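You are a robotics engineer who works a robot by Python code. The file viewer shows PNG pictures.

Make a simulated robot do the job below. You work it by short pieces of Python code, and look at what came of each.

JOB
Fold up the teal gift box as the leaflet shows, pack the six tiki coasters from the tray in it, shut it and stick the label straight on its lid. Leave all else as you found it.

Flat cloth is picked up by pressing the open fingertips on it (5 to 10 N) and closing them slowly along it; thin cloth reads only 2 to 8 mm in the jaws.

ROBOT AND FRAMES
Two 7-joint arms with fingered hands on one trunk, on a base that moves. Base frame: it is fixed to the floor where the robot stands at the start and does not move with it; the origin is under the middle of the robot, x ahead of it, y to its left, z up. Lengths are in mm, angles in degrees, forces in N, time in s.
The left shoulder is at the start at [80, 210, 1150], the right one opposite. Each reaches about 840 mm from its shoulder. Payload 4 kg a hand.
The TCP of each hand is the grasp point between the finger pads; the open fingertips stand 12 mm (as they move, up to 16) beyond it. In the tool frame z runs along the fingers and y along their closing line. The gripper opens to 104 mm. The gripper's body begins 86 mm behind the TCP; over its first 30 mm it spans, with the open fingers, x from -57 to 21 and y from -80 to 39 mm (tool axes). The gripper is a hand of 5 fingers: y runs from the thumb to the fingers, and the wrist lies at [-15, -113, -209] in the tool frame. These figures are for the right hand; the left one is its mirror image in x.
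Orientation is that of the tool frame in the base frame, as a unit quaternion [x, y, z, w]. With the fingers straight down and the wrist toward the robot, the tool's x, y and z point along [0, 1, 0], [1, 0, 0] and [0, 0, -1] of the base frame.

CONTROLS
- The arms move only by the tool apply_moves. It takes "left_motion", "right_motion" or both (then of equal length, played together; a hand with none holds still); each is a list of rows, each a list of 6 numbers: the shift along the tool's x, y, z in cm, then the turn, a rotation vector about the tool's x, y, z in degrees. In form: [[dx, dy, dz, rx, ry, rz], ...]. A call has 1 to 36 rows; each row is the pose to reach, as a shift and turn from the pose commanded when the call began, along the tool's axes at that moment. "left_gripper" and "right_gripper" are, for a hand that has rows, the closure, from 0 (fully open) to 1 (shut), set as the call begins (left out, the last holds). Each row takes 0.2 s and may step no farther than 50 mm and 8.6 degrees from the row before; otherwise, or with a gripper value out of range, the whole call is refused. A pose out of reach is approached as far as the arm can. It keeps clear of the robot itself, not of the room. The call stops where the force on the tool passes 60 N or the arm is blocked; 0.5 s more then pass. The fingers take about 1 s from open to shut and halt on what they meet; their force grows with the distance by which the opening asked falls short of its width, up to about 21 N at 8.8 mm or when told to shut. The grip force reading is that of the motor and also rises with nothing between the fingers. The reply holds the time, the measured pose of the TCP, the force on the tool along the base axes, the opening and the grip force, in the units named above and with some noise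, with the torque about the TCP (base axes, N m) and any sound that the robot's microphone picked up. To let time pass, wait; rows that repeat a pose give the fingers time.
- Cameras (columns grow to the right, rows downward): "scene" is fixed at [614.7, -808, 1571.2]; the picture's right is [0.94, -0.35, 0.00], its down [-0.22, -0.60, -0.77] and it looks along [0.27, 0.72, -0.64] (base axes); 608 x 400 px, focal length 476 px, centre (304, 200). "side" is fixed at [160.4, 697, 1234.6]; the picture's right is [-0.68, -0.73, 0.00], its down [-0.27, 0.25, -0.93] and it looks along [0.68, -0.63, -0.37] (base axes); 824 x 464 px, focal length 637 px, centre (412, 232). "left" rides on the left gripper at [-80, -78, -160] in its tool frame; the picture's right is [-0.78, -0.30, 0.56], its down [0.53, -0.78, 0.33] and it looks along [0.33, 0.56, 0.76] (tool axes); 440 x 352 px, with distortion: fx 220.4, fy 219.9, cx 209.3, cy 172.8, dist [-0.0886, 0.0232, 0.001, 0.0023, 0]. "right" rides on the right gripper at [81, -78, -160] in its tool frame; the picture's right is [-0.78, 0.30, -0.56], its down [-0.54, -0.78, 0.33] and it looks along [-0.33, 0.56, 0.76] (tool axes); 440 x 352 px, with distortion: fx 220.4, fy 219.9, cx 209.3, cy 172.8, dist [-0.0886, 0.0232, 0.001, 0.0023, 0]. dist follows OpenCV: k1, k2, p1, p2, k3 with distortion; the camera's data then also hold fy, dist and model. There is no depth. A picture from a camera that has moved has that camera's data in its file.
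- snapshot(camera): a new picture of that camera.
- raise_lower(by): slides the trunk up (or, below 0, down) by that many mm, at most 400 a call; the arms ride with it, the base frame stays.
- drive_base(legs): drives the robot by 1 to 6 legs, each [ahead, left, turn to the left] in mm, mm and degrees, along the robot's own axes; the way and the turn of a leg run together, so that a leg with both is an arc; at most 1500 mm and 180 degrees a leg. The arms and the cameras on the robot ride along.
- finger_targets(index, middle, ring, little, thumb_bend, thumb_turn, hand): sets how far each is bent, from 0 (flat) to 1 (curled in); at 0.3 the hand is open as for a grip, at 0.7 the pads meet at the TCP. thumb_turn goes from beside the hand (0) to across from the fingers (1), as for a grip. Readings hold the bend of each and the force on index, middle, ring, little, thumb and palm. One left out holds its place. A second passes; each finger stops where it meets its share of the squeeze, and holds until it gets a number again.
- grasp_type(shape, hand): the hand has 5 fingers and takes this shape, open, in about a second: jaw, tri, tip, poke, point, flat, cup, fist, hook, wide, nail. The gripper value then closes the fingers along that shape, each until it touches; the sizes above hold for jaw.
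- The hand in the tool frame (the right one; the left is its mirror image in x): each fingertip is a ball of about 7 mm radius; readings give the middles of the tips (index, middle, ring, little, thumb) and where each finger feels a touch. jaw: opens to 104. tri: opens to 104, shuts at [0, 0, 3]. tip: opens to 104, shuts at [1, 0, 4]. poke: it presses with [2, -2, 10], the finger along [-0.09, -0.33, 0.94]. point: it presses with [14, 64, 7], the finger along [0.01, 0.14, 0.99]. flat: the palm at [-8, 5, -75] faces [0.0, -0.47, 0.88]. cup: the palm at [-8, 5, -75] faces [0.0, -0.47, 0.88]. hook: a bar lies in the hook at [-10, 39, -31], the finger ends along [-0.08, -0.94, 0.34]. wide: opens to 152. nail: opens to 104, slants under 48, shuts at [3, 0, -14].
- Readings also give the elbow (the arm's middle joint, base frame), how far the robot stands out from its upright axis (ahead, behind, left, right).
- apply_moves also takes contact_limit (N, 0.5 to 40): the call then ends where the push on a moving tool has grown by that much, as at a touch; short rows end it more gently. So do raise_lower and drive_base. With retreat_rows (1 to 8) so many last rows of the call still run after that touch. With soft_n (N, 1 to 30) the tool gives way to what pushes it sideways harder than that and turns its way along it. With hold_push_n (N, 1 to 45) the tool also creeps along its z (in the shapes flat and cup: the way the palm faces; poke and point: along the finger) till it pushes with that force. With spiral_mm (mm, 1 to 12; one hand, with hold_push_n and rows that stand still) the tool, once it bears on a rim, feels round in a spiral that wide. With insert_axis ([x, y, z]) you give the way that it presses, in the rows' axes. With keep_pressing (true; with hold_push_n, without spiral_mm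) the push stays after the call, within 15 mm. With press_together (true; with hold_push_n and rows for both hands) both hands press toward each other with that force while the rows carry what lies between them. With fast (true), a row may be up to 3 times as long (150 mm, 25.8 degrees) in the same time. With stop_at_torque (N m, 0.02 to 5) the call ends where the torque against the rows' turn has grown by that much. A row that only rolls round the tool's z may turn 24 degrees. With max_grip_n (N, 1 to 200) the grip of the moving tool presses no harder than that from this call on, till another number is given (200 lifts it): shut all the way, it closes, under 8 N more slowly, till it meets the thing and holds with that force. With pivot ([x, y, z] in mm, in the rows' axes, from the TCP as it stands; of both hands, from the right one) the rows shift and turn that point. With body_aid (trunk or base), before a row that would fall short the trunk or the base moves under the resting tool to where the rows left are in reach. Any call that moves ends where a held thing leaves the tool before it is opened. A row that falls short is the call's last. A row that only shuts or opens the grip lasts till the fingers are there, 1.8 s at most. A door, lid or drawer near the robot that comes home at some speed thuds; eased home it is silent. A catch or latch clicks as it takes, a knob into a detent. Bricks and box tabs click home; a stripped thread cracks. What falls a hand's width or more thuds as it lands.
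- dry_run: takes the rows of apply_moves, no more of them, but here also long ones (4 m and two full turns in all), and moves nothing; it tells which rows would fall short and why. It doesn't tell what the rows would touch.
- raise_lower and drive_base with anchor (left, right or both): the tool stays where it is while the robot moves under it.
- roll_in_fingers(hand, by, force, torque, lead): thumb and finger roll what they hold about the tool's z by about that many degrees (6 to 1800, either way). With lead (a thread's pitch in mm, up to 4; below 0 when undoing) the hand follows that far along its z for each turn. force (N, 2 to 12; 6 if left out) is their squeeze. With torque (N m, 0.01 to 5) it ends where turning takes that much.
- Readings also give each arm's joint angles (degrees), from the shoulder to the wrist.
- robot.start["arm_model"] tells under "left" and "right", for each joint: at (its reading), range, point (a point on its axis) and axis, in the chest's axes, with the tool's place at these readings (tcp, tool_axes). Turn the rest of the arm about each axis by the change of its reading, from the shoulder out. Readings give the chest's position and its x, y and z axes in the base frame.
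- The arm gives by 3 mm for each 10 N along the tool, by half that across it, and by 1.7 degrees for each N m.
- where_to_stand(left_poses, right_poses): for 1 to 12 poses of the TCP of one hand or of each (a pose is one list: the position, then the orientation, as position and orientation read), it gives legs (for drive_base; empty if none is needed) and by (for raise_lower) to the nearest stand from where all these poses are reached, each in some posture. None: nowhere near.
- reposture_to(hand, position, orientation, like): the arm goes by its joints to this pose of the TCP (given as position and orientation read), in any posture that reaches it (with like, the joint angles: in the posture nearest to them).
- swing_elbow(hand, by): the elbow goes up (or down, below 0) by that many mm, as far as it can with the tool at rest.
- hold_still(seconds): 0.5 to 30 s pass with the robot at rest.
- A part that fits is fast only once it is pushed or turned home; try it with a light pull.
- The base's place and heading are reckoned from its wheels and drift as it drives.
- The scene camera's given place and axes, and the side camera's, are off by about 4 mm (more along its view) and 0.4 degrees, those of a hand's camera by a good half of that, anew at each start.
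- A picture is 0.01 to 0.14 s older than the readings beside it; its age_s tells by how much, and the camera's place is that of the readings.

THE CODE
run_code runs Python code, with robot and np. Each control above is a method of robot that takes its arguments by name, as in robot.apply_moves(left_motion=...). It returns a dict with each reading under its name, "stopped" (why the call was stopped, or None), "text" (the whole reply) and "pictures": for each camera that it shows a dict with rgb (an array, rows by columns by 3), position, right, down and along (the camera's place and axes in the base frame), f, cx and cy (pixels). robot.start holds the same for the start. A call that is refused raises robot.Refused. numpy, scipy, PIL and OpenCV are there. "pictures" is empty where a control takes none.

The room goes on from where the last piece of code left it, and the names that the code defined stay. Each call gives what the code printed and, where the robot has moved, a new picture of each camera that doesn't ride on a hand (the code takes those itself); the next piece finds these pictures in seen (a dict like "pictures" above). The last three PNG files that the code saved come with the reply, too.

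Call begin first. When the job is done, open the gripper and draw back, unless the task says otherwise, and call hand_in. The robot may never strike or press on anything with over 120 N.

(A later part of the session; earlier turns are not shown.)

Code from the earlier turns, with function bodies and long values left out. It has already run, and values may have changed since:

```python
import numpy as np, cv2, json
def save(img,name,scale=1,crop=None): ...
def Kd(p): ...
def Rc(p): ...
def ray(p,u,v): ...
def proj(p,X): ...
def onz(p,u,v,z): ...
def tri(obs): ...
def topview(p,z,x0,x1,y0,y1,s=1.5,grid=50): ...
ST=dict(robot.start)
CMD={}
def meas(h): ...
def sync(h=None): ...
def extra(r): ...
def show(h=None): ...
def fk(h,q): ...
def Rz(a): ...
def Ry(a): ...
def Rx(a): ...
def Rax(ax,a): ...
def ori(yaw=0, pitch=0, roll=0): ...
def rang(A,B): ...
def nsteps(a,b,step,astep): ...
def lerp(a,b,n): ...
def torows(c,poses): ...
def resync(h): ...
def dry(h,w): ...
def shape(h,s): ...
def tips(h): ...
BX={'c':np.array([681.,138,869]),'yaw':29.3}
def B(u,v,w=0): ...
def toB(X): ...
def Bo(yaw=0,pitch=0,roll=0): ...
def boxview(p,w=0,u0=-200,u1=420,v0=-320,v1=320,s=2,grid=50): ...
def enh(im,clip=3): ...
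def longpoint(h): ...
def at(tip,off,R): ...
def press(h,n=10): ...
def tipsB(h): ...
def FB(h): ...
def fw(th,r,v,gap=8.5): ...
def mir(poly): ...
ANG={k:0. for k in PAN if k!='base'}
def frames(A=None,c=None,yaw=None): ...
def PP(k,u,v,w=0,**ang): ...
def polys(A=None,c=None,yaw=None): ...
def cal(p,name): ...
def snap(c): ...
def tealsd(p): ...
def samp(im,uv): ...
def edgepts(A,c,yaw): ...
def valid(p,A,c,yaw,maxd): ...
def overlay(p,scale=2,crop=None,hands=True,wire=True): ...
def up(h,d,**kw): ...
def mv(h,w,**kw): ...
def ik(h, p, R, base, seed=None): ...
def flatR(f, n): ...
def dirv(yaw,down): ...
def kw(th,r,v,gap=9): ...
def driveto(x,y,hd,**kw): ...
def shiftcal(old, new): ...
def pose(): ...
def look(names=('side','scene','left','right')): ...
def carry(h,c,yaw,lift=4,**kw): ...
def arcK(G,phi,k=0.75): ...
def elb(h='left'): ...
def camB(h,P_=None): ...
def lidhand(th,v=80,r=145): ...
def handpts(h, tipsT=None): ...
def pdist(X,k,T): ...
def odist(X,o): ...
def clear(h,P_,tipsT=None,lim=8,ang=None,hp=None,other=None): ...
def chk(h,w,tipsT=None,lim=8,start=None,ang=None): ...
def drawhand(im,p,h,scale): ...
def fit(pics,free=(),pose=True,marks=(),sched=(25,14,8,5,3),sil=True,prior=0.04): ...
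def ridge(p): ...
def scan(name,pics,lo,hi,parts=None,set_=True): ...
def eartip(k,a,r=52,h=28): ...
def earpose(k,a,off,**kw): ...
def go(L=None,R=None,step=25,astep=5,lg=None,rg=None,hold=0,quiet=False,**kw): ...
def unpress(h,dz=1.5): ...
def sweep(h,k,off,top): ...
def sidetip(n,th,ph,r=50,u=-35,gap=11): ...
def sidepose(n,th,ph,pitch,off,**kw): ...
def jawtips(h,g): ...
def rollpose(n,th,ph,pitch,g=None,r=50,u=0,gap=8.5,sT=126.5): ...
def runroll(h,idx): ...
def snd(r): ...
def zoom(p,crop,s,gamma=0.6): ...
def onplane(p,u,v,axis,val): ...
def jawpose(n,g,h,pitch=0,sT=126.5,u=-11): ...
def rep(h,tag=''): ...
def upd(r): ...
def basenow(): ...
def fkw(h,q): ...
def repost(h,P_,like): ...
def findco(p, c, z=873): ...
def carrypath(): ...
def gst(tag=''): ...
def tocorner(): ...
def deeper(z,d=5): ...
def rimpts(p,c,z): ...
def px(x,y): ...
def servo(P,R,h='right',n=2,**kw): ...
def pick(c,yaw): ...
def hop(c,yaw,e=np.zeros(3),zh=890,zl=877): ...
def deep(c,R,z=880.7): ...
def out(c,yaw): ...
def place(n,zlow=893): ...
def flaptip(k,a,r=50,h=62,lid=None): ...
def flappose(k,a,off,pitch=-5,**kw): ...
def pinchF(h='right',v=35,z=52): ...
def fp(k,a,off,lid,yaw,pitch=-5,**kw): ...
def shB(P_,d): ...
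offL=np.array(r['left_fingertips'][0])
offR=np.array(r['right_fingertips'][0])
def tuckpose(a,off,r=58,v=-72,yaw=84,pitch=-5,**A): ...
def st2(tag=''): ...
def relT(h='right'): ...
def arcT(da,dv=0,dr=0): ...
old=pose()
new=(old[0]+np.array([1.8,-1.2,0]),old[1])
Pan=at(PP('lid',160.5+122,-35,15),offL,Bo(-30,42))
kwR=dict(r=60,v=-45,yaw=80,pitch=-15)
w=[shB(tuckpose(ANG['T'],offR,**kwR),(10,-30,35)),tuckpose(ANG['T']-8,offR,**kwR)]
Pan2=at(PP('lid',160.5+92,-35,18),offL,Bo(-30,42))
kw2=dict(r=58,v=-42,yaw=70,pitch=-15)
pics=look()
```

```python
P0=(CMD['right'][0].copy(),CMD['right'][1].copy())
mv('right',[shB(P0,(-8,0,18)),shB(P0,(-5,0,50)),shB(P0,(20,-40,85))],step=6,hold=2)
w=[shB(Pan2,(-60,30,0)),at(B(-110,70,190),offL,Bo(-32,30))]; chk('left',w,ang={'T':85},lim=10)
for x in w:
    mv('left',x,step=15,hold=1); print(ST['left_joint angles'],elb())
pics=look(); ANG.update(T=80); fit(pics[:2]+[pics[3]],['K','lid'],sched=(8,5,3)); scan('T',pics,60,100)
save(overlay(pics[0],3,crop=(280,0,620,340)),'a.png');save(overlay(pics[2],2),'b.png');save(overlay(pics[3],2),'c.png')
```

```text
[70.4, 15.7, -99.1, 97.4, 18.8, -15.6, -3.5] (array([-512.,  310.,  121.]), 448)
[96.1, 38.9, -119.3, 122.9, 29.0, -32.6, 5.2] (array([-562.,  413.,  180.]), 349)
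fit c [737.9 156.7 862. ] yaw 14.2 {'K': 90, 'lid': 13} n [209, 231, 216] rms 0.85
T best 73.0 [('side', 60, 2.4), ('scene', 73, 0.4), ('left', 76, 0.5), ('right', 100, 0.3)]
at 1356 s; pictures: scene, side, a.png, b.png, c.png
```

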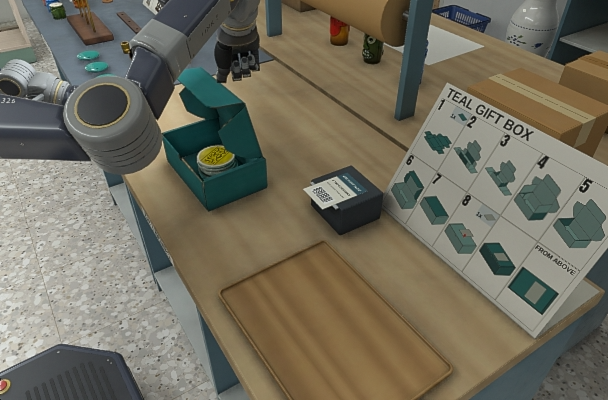

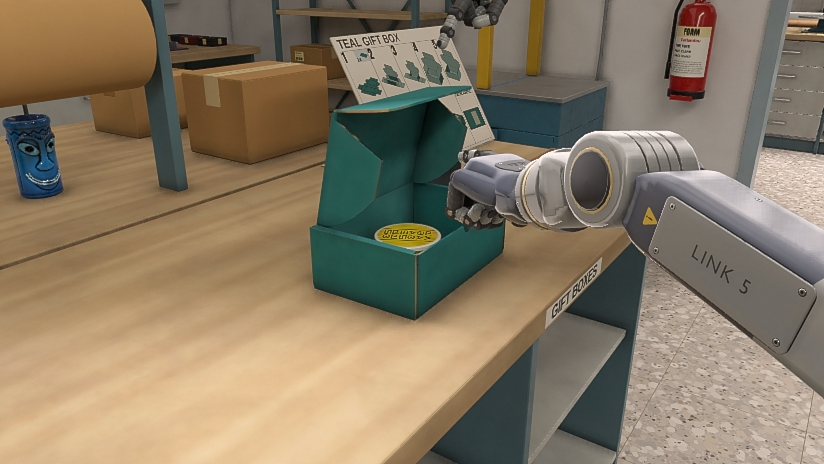

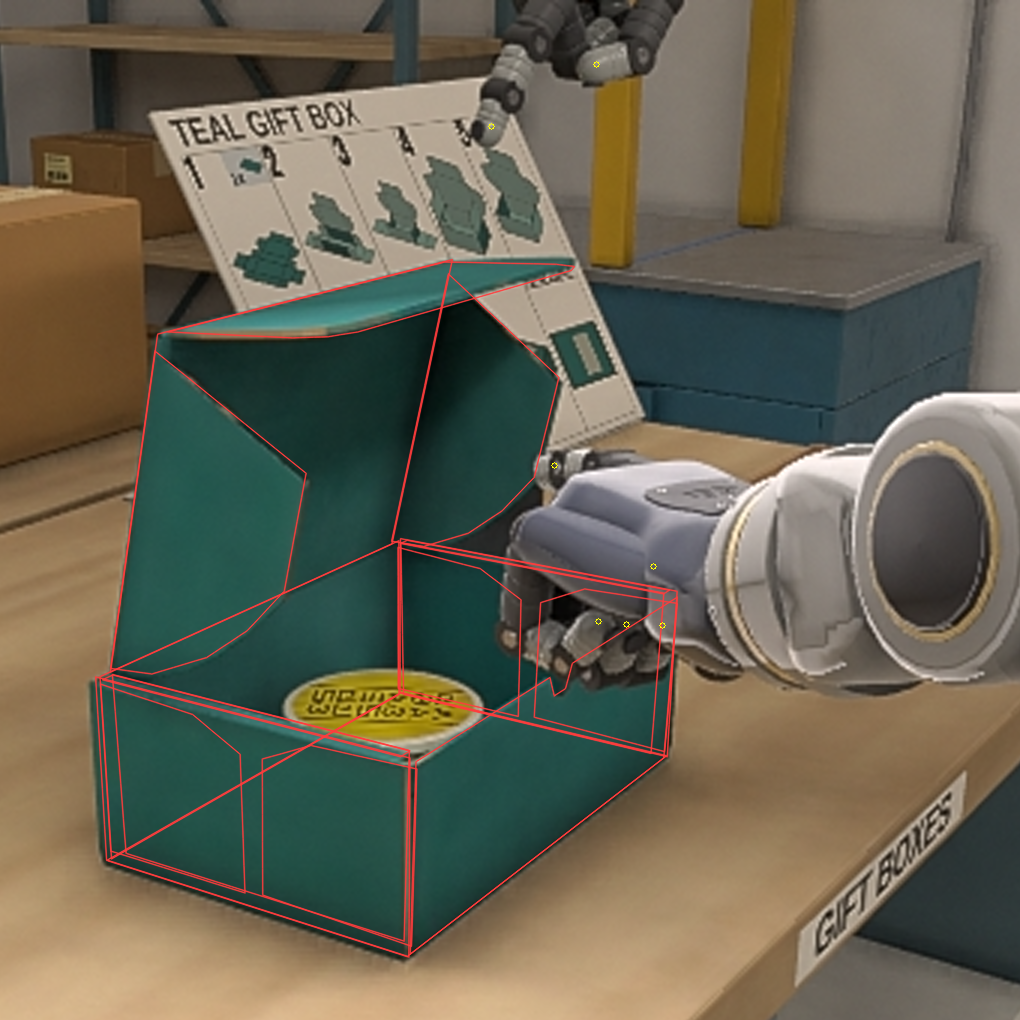

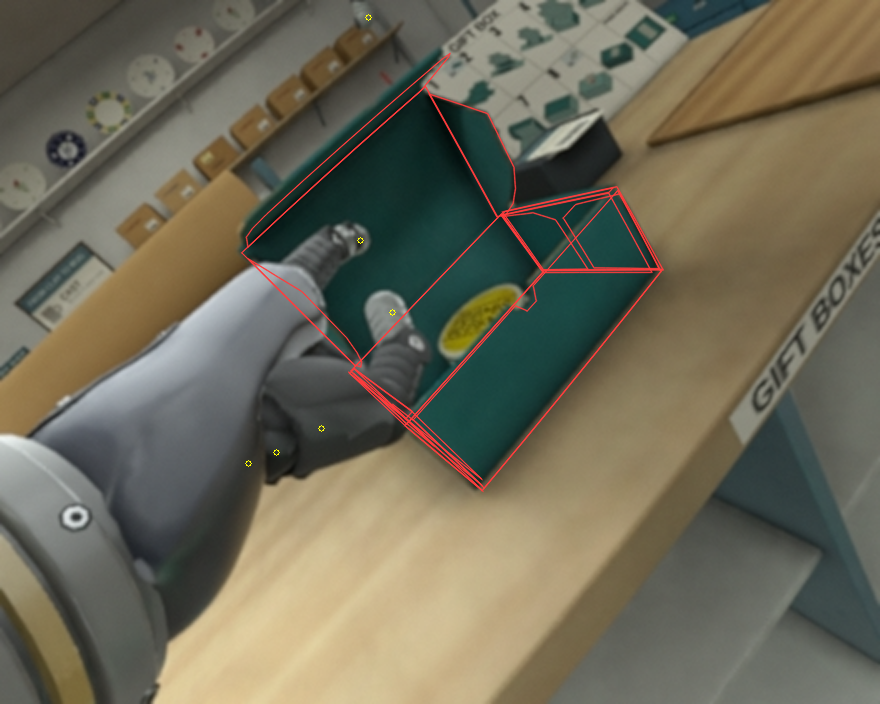

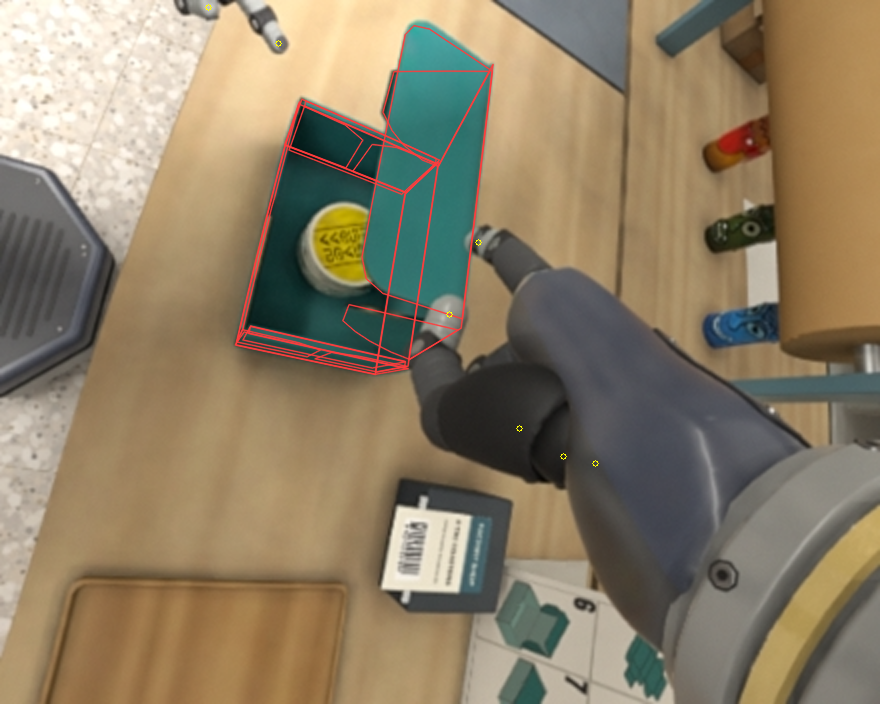

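```python
def lidpose(th,off,hh=115,v=-15,yaw=105,pitch=-25,gap=12):
    return at(PP('lid',160.5+hh,v,-3-gap,lid=th),off,Bo(yaw,pitch))
for yaw,pitch,hh in ((90,-20,125),(100,-25,125),(110,-25,125),(90,-30,130)):
    out_=[]
    for th in (10,25,40,55,90):
        P_=lidpose(th,offR,hh=hh,yaw=yaw,pitch=pitch); A,lab=handpts('right'); keep=[i for i,l in enumerate(lab) if l not in('index3',)]
        out_.append({k_:v_ for k_,v_ in clear('right',P_,ang={'lid':th},lim=10,hp=(A[keep],[lab[i] for i in keep])).items()})
    print(yaw,pitch,hh,out_,dry('right',[shB(lidpose(10,offR,hh=hh,yaw=yaw,pitch=pitch),(20,0,50))]+[lidpose(t,offR,hh=hh,yaw=yaw,pitch=pitch) for t in(10,50,90)]).split('\n')[0][:120])
for th,a in ((50,73),(50,106),(58,106),(64,106),(64,103),(70,100),(80,93),(90,90)):
    print(th,a,'tip outer',toB(PP('T',385,0,-3,lid=th,T=a)),'crease',toB(PP('T',309,0,-3,lid=th,T=a)))
print('F top inner',toB(PP('F',-159,20,0)))
```

```text
90 -20 125 [{'lid': (4, 'thumb2'), 'T': (4, 'thumb2')}, {}, {}, {}, {}] right hand would fall short: row 1, 2 (row 1: joint 4 at its end (1 is at the shoulder); short by 42.0 mm and 6.0 degree
100 -25 125 [{'lid': (9, 'index2')}, {}, {}, {}, {}] right hand would fall short: row 1, 2 (row 1: joint 4 at its end (1 is at the shoulder); short by 63.0 mm and 13.0 degre
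110 -25 125 [{}, {}, {}, {}, {}] right hand would fall short: row 1, 2, 3 (row 1: joint 4 at its end (1 is at the shoulder); short by 80.0 mm and 19.0 de
90 -30 130 [{'lid': (8, 'index2'), 'T': (8, 'index2')}, {}, {}, {}, {}] right hand would fall short: row 1, 2 (row 1: joint 4 at its end (1 is at the shoulder); short by 47.0 mm and 8.0 degree
50 73 tip outer [-101.5    0.   139.5] crease [-37.6   0.  180.6]
50 106 tip outer [-69.5   0.  110.4] crease [-38.3   0.  179.7]
58 106 tip outer [-71.9   0.   89.8] crease [-50.7   0.  162.8]
64 106 tip outer [-71.8  -0.   74.2] crease [-58.3   0.  149. ]
64 103 tip outer [-75.7   0.   75.1] crease [-58.3  -0.  149.1]
70 100 tip outer [-78.    0.   59.9] crease [-64.5   0.  134.7]
80 93 tip outer [-80.8   0.   34.2] crease [-71.3   0.  109.6]
90 90 tip outer [-74.    0.    7.6] crease [-73.7   0.   83.6]
F top inner [-77.6  20.   81.5]
at 1356 s; pictures: scene, side
```

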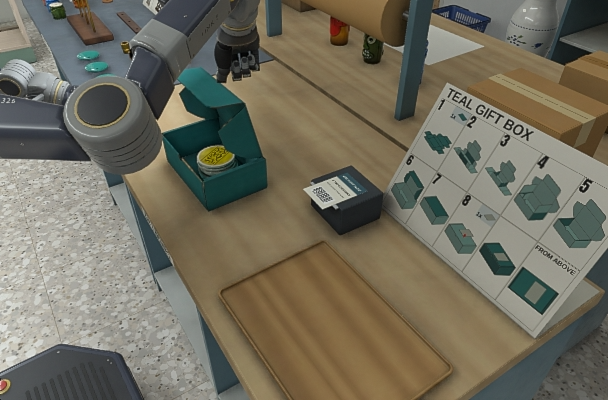

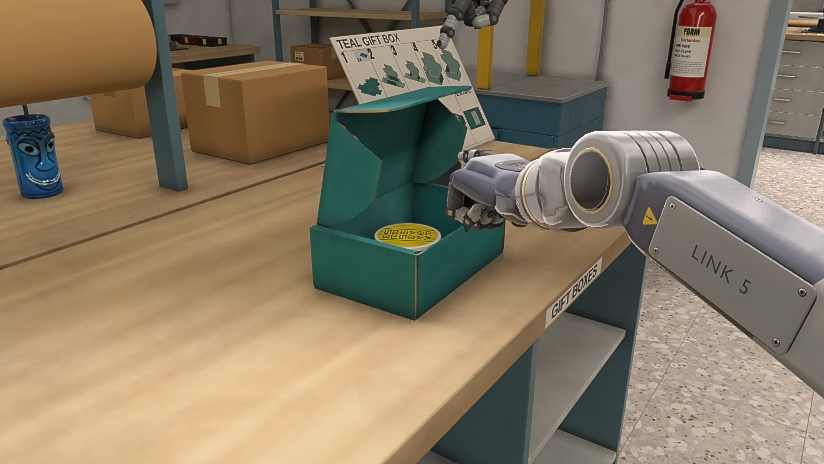

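```python
A_,lab=handpts('right'); keep=[i for i,l in enumerate(lab) if l not in('index3',)]; hp_=(A_[keep],[lab[i] for i in keep])
for yaw,pitch,hh,v in ((75,-25,133,-35),(70,-30,135,-35),(65,-35,135,-35),(75,-15,133,-55),(60,-30,138,-35)):
    kw3=dict(hh=hh,yaw=yaw,pitch=pitch,v=v)
    out_=[clear('right',lidpose(th,offR,**kw3),ang={'lid':th},lim=10,hp=hp_) for th in (13,25,40)]
    print(kw3,out_,dry('right',[shB(lidpose(7,offR,**kw3),(0,0,50))]+[lidpose(t,offR,**kw3) for t in(7,50,90)]).split('\n')[0][:120])
```

```text
{'hh': 133, 'yaw': 75, 'pitch': -25, 'v': -35} [{'lid': (6, 'index2'), 'T': (6, 'index2')}, {'lid': (10, 'index2'), 'T': (10, 'index2')}, {}] every row is in reach
{'hh': 135, 'yaw': 70, 'pitch': -30, 'v': -35} [{'lid': (7, 'index2'), 'T': (7, 'index2')}, {}, {}] every row is in reach
{'hh': 135, 'yaw': 65, 'pitch': -35, 'v': -35} [{'lid': (7, 'index2'), 'T': (7, 'index2')}, {}, {}] right hand would fall short: row 1 (row 1: joint 4 at its end (1 is at the shoulder); short by 6.0 mm and 1.0 degrees; a
{'hh': 133, 'yaw': 75, 'pitch': -15, 'v': -55} [{'lid': (3, 'thumb2'), 'T': (3, 'thumb2')}, {'lid': (6, 'thumb2'), 'T': (7, 'thumb2')}, {}] every row is in reach
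{'hh': 138, 'yaw': 60, 'pitch': -30, 'v': -35} [{'lid': (7, 'index2'), 'T': (7, 'index2')}, {}, {}] every row is in reach
at 1356 s; pictures: scene, side
```

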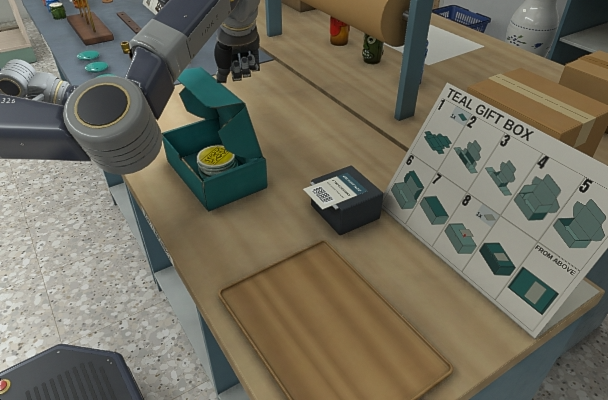

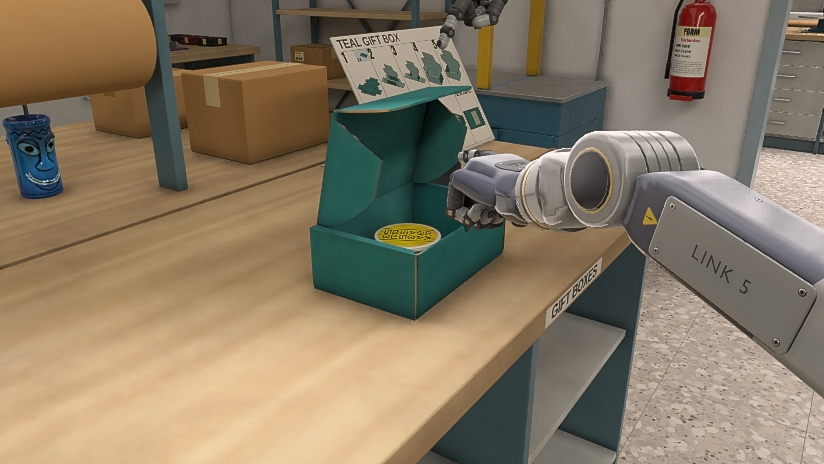

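```python
RL=Bo(-25,5); Pw=at(B(-135,20,180),offL,RL); chk('left',Pw,lim=15); mv('left',Pw,step=15); print(ST['left_joint angles'],elb())
kw3=dict(hh=128,yaw=73,pitch=-28,v=-30)
w=[shB(lidpose(6,offR,**kw3),(0,0,55)),lidpose(6,offR,**kw3)]; chk('right',w)
mv('right',w,step=10,hold=2); st2()
for aa in ((14,22,30),(38,48)):
    r=mv('right',[lidpose(t,offR,**dict(kw3,hh=np.interp(t,[20,48],[128,112]))) for t in aa],step=5,hold=3); st2(aa[-1])
    pics=look(); ANG['lid']=aa[-1]-3; fit(pics[:2]+[pics[3]],['K','lid','T'],sched=(14,8,5,3))
    if np.linalg.norm(FB('right'))>5: break
save(overlay(pics[0],3,crop=(280,0,620,340)),'a.png');save(zoom(pics[2],(0,0,440,352),2),'b.png');save(zoom(pics[3],(0,0,440,352),2),'c.png')
```

```text
[42.4, 29.0, -77.1, 130.3, 16.0, -93.4, 24.9] (array([-432.,  334.,  139.]), 408)
   right hand would fall short: row 1 (row 1: joint 4 at its end (1 is at the shoulder); short by 3.0 mm and 0.0 degrees; another posture of the arm reaches the last pose; with body_aid the robot looks for a place from which the rows are in reach)
  extra {'right hand out of reach, approached as far as the arm can': 'row 10 (row 10: joint 4 at its end (1 is at the shoulder); short by 3.0 mm and 0.0 degrees)'}
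  OFF right [55.5  0.4] [-0.2 -2.1 55.5] [-3.7, 101.6, -73.5, 2.8, 82.7, -98.2, -64.0]
  stopped: 
 R [ 77.2 -32.2 268.2] [0.2 0.1 0.1] 0.1 L [-133.9   21.   182.2] [-0.1  0.1 -0.1] 0.1
30 R [ 27.3 -27.2 198.4] [ 1.3 -0.2  0.9] 1.1 L [-133.9   20.4  182.2] [ 0.1 -0.1 -0.1] 0.0
fit c [737.7 155.5 862. ] yaw 14.3 {'K': 91, 'lid': 24, 'T': 74} n [253, 247, 143] rms 0.90
48 R [ -4.3 -27.  166.8] [1.7 0.4 0.9] 2.0 L [-133.    22.   182.5] [ 0.2 -0.3 -0.1] 0.0
fit c [737.8 156.  862. ] yaw 14.3 {'K': 91, 'lid': 47, 'T': 68} n [193, 202, 120] rms 0.87
at 1370 s; pictures: scene, side, a.png, b.png, c.png
```

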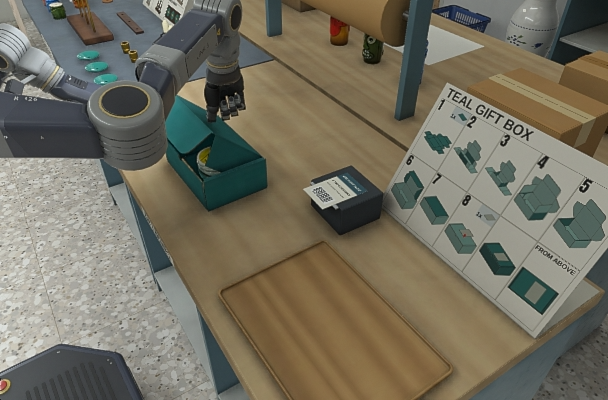

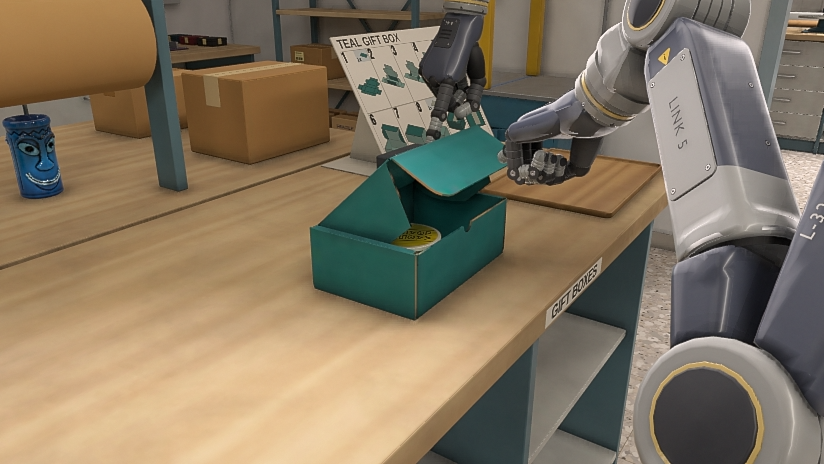

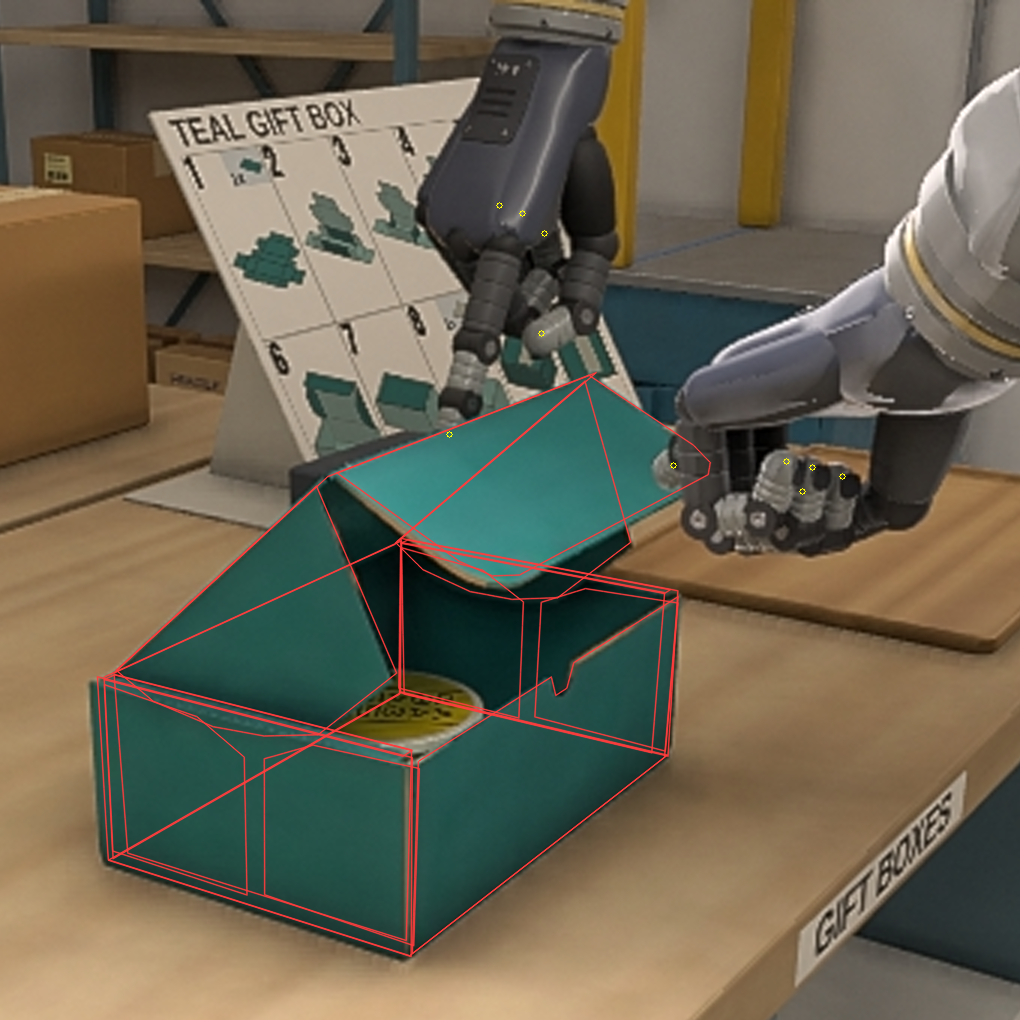

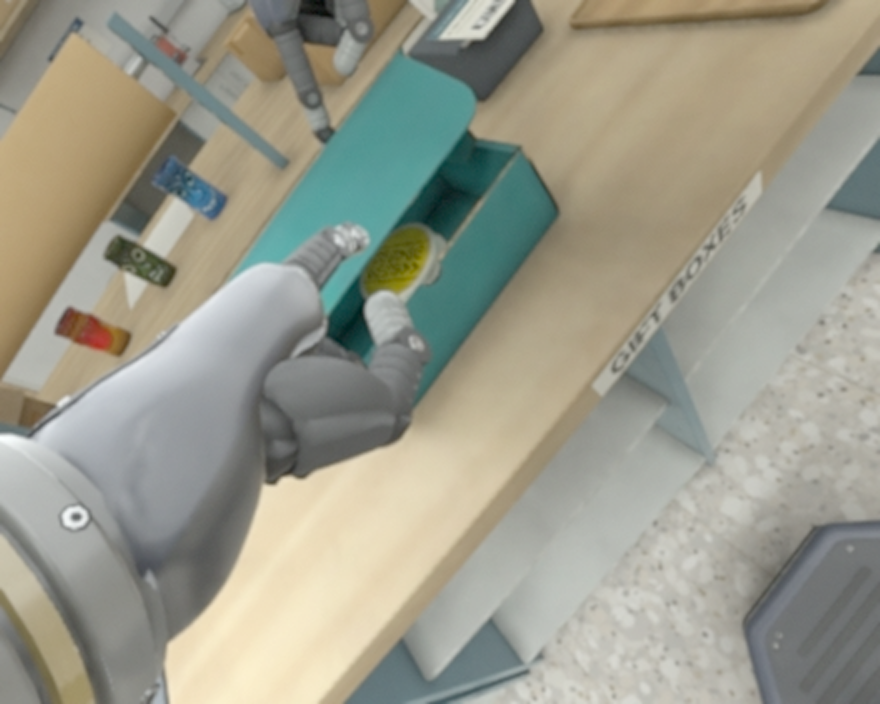

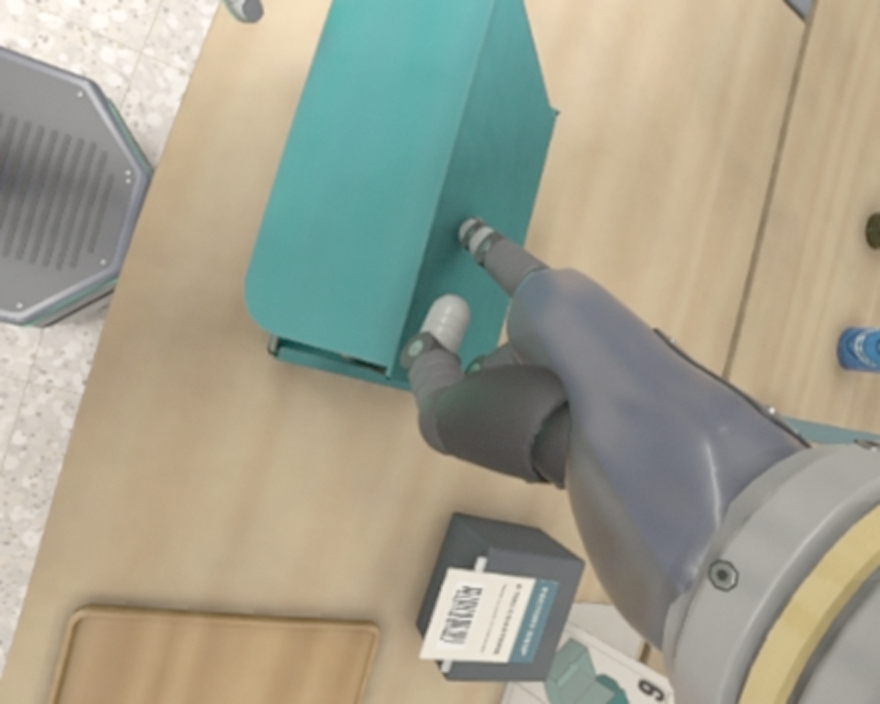

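```python
ANG['T']=72
def tpose(a,th,r=50,v=5,gap=14): return at(PP('T',309+r,v,-3-gap,lid=th,T=a),offL,RL)
print([(a,th,clear('left',tpose(a,th),ang={'T':a,'lid':th},lim=14)) for a,th in((72,47),(106,47),(106,63))])
print(dry('left',[tpose(a,th) for a,th in((62,47),(90,47),(108,47),(108,63))]).split('\n')[0])
mv('left',tpose(62,47),step=10,hold=1)
for aa in ((72,82,92),(100,108)):
    mv('left',[tpose(a,48) for a in aa],step=4,hold=3); st2(aa[-1])
    pics=look(); ANG['T']=aa[-1]-4; fit(pics[:2]+[pics[3]],['K','lid'],sched=(8,5,3)); scan('T',[pics[0],pics[1],pics[2]],aa[-1]-20,aa[-1]+10); print(relT('left'),toB(PP('T',385,0,-3)))
save(overlay(pics[0],4,crop=(300,110,540,330)),'a.png');save(zoom(pics[0],(300,110,540,330),4),'b.png');save(overlay(pics[2],2),'c.png')
```

```text
[(72, 47, {'T': (4, 'index3')}), (106, 47, {'T': (2, 'index3')}), (106, 63, {'F': (13, 'index3'), 'T': (2, 'index3')})]
every row is in reach
92 R [ -1.4 -31.8 165.8] [ 0.5 -0.1  0.4] 0.9 L [-77.9  -0.4 156.2] [-1.1  0.3  0.8] 1.2
fit c [737.9 155.6 862. ] yaw 14.5 {'K': 91, 'lid': 45} n [188, 201, 98] rms 0.87
T best 90.0 [('side', 91, 0.8), ('scene', 84, 0.4), ('left', 72, 0.2)]
[ 53.7   0.3 -13.8] [-85.6   0.  132.7]
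108 R [ -1.7 -30.8 165.5] [-0.1  0.1  0.1] 0.2 L [-67.2   6.1 148.1] [-2.2 -0.8  2.3] 3.7
fit c [737.5 156.  862. ] yaw 14.6 {'K': 91, 'lid': 45} n [181, 198, 121] rms 0.87
T best 104.0 [('side', 106, 0.7), ('scene', 102, 0.5), ('left', 88, 0.2)]
[ 48.    5.7 -12.1] [-72.7   0.  119.2]
at 1376 s; pictures: scene, side, a.png, b.png, c.png
```

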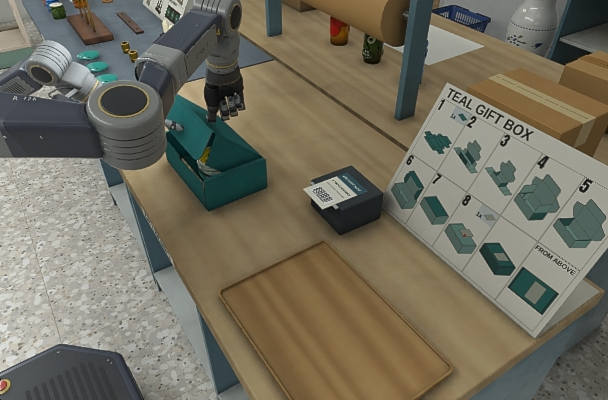

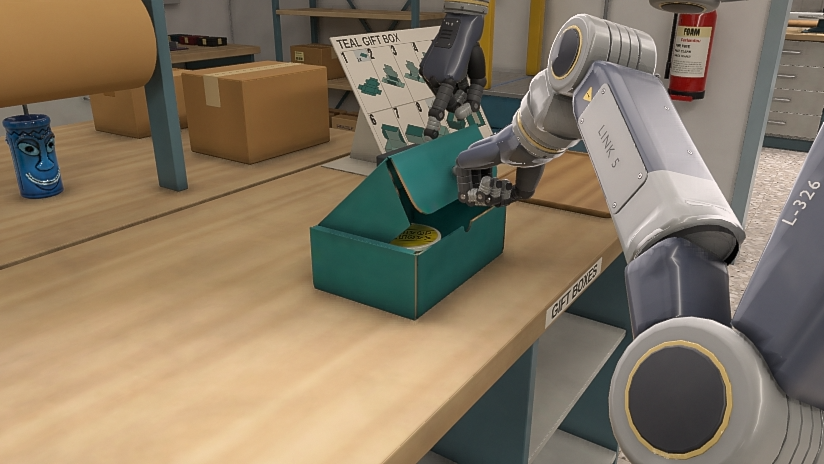

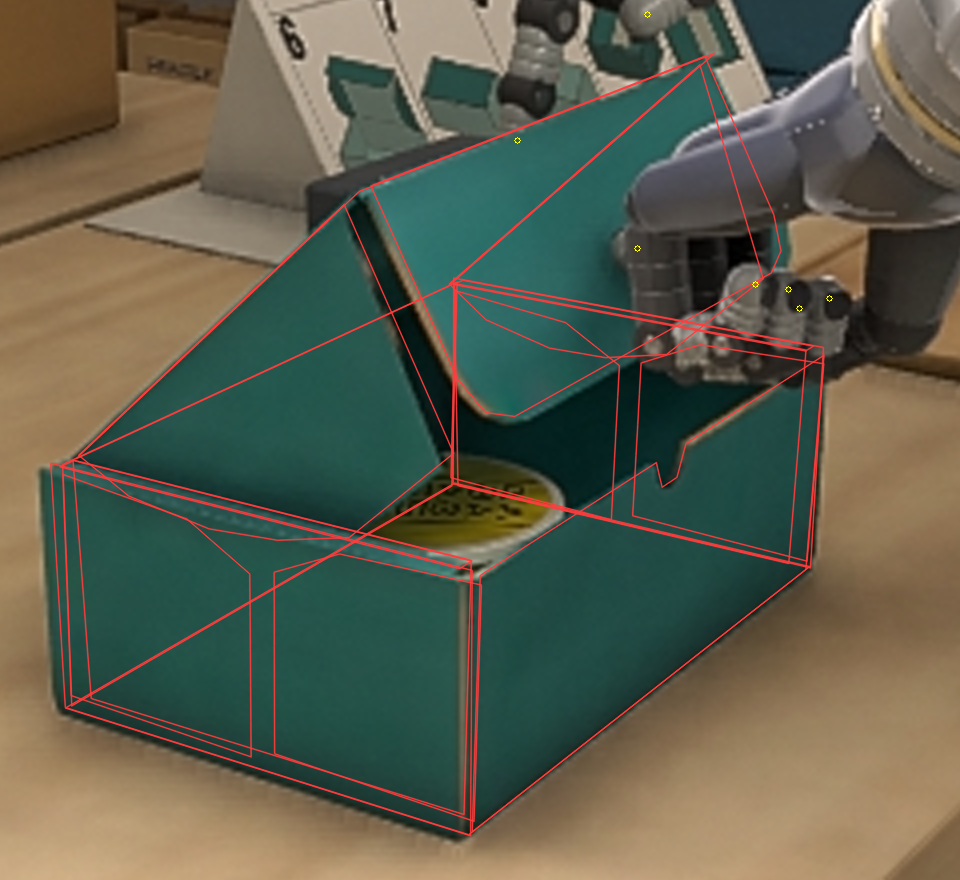

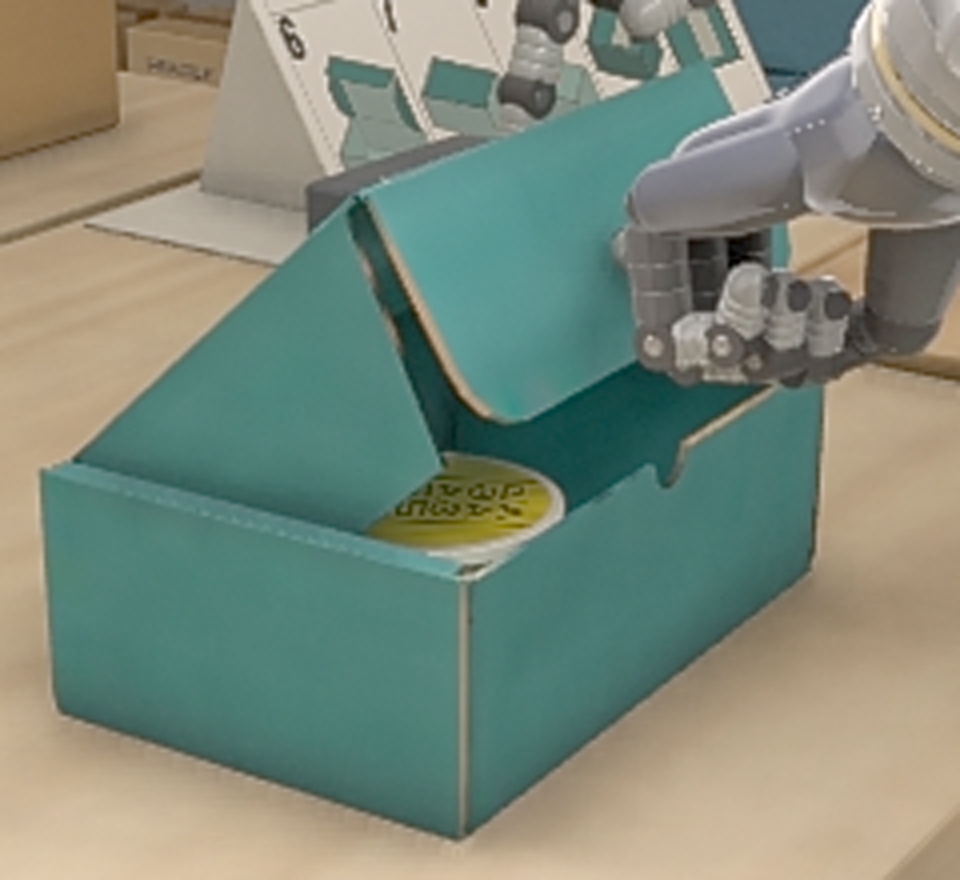

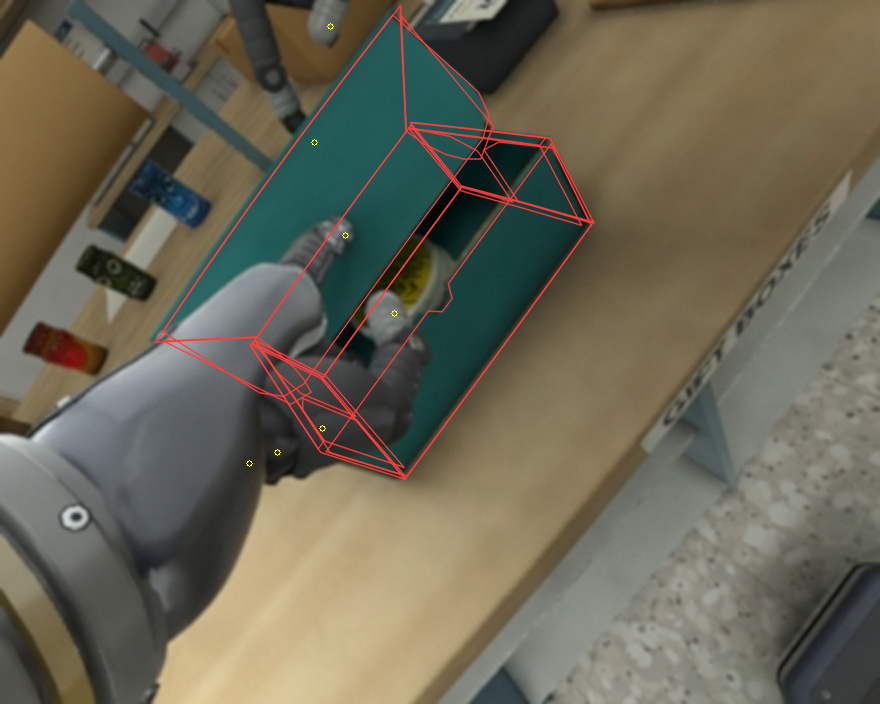

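```python
def rotH(h,dth,dn=0,off=None):
    off=(offL if h=='left' else offR) if off is None else off
    R_,t_=frames()['K']; c=R_@np.array([160.5,0,-1.])+t_; ax=R_[:,1]
    p,R=CMD[h]; tip=p+R@off
    if dn: tip=tip+frames()['T'][0][:,2]*dn
    return at(c+Rax(-ax,dth)@(tip-c),off,R)
print(toB(rotH('left',10,3)[0]+RL@offL),toB(rotH('right',10)[0]+CMD['right'][1]@offR))
go(L=[rotH('left',5,2),rotH('left',10,3)],R=[rotH('right',6),rotH('right',11)],step=4,hold=3,quiet=True); st2()
pics=look(); ANG.update(lid=55,T=107); fit(pics[:2]+[pics[3]],['K','lid'],sched=(8,5,3)); scan('T',[pics[0],pics[1]],92,120); print(relT('left'),toB(PP('T',385,0,-3)))
save(overlay(pics[0],4,crop=(300,110,540,330)),'a.png');save(zoom(pics[0],(300,110,540,330),4),'b.png');save(zoom(pics[2],(100,30,340,270),4),'c.png')
```

```text
[-75.4   4.6 114.5] [-14.6 -30.5 152.3]
 R [-14. -35. 151.] [0.7 0.8 0.9] 0.4 L [-78.8  -2.1 114.9] [-2.  -0.   0.6] 2.3
fit c [737.1 157.5 862. ] yaw 14.3 {'K': 91, 'lid': 56} n [167, 177, 149] rms 0.76
T best 102.0 [('side', 102, 0.7), ('scene', 102, 0.4)]
[ 56.2  -4.1 -11.1] [-78.2  -0.   93.5]
at 1380 s; pictures: scene, side, a.png, b.png, c.png
```

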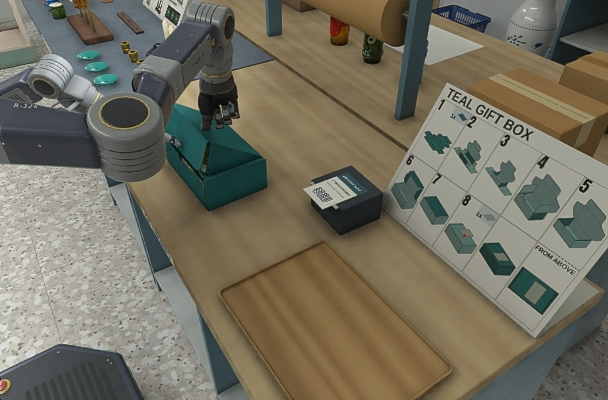

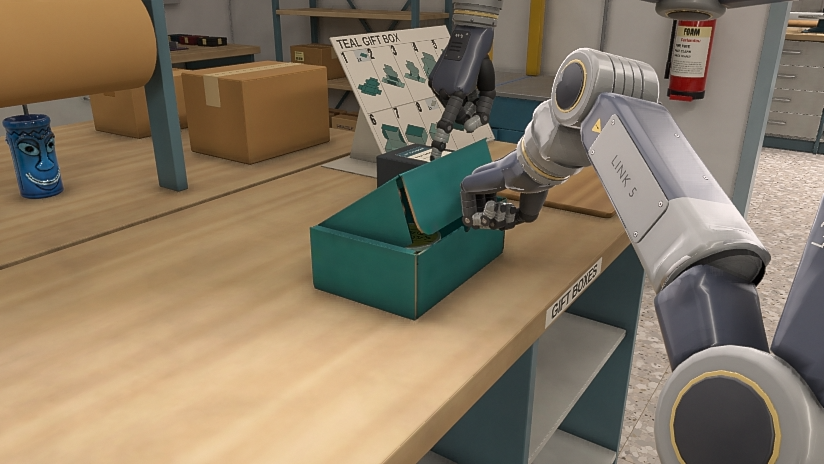

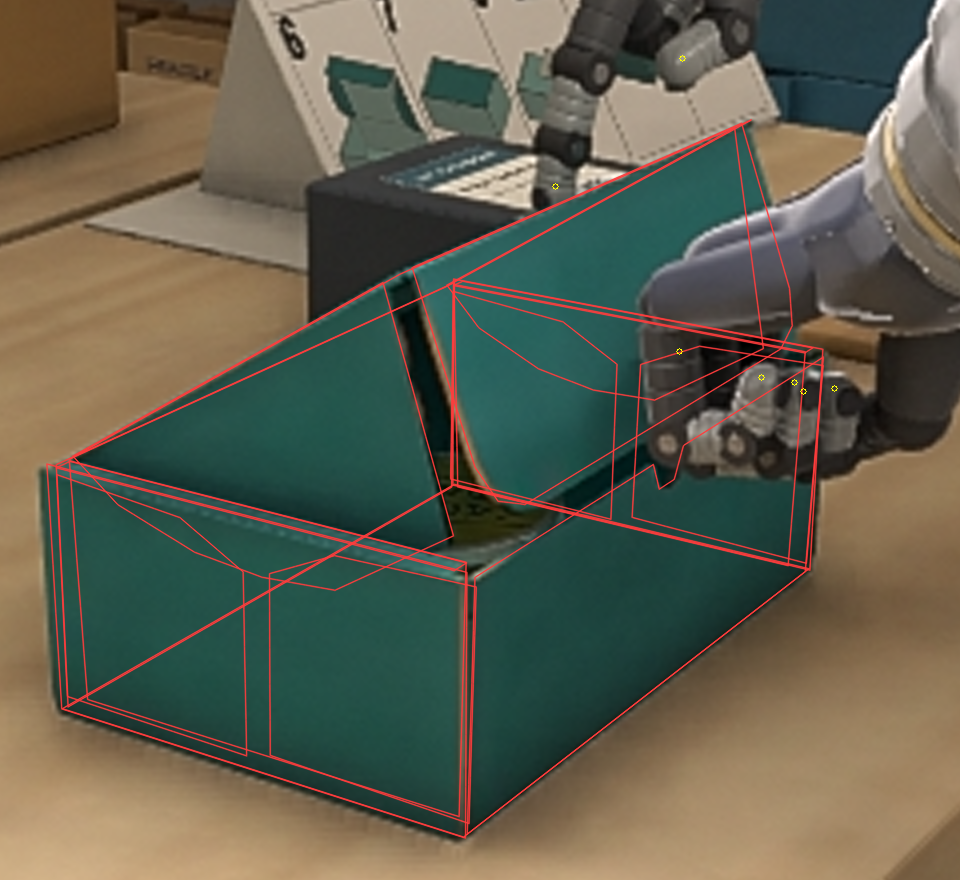

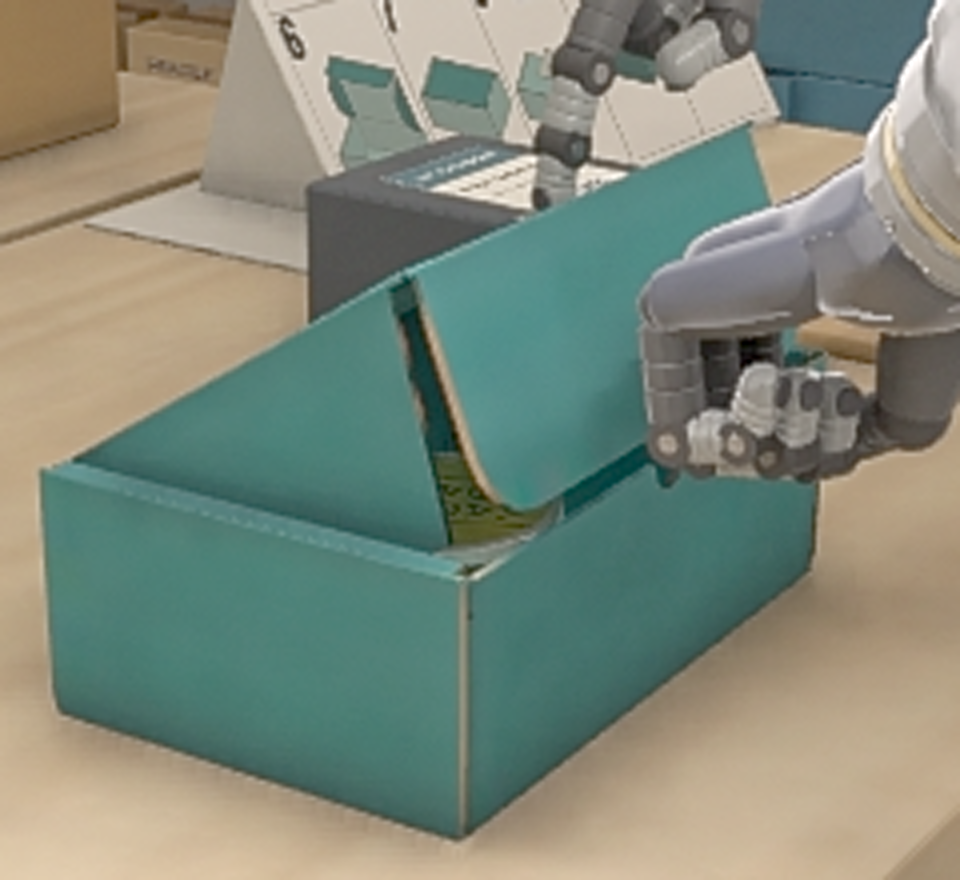

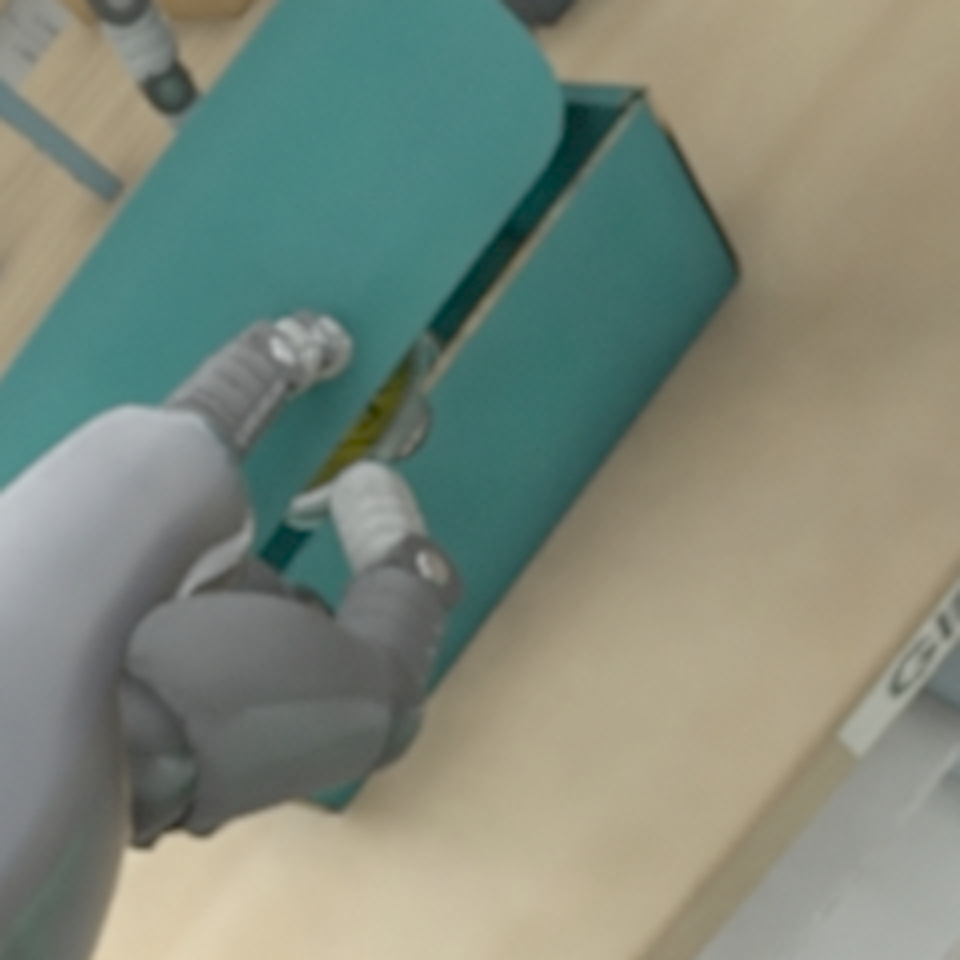

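```python
mv('left',shB(CMD['left'],(6.5,0,1)),step=2,hold=3); st2()
pics=look(); ANG.update(T=107); fit(pics[:2]+[pics[3]],['K','lid'],sched=(8,5,3)); scan('T',[pics[0],pics[1]],92,120); print(relT('left'),toB(PP('T',385,0,-3)))
save(overlay(pics[0],4,crop=(300,110,540,330)),'a.png');save(zoom(pics[1],(150,95,280,220),7),'b.png');save(zoom(pics[2],(100,30,340,270),4),'c.png')
```

```text
R [-16.1 -25.8 155.3] [0.2 0.3 1. ] 0.1 L [-71.   -4.8 115.4] [-2.4 -0.3  0.6] 1.9
fit c [737.3 156.6 862. ] yaw 14.3 {'K': 91, 'lid': 55} n [175, 175, 146] rms 0.74
T best 110.0 [('side', 111, 0.5), ('scene', 110, 0.6)]
[ 54.   -3.8 -11.2] [-68.2  -0.   92.1]
at 1384 s; pictures: scene, side, a.png, b.png, c.png
```

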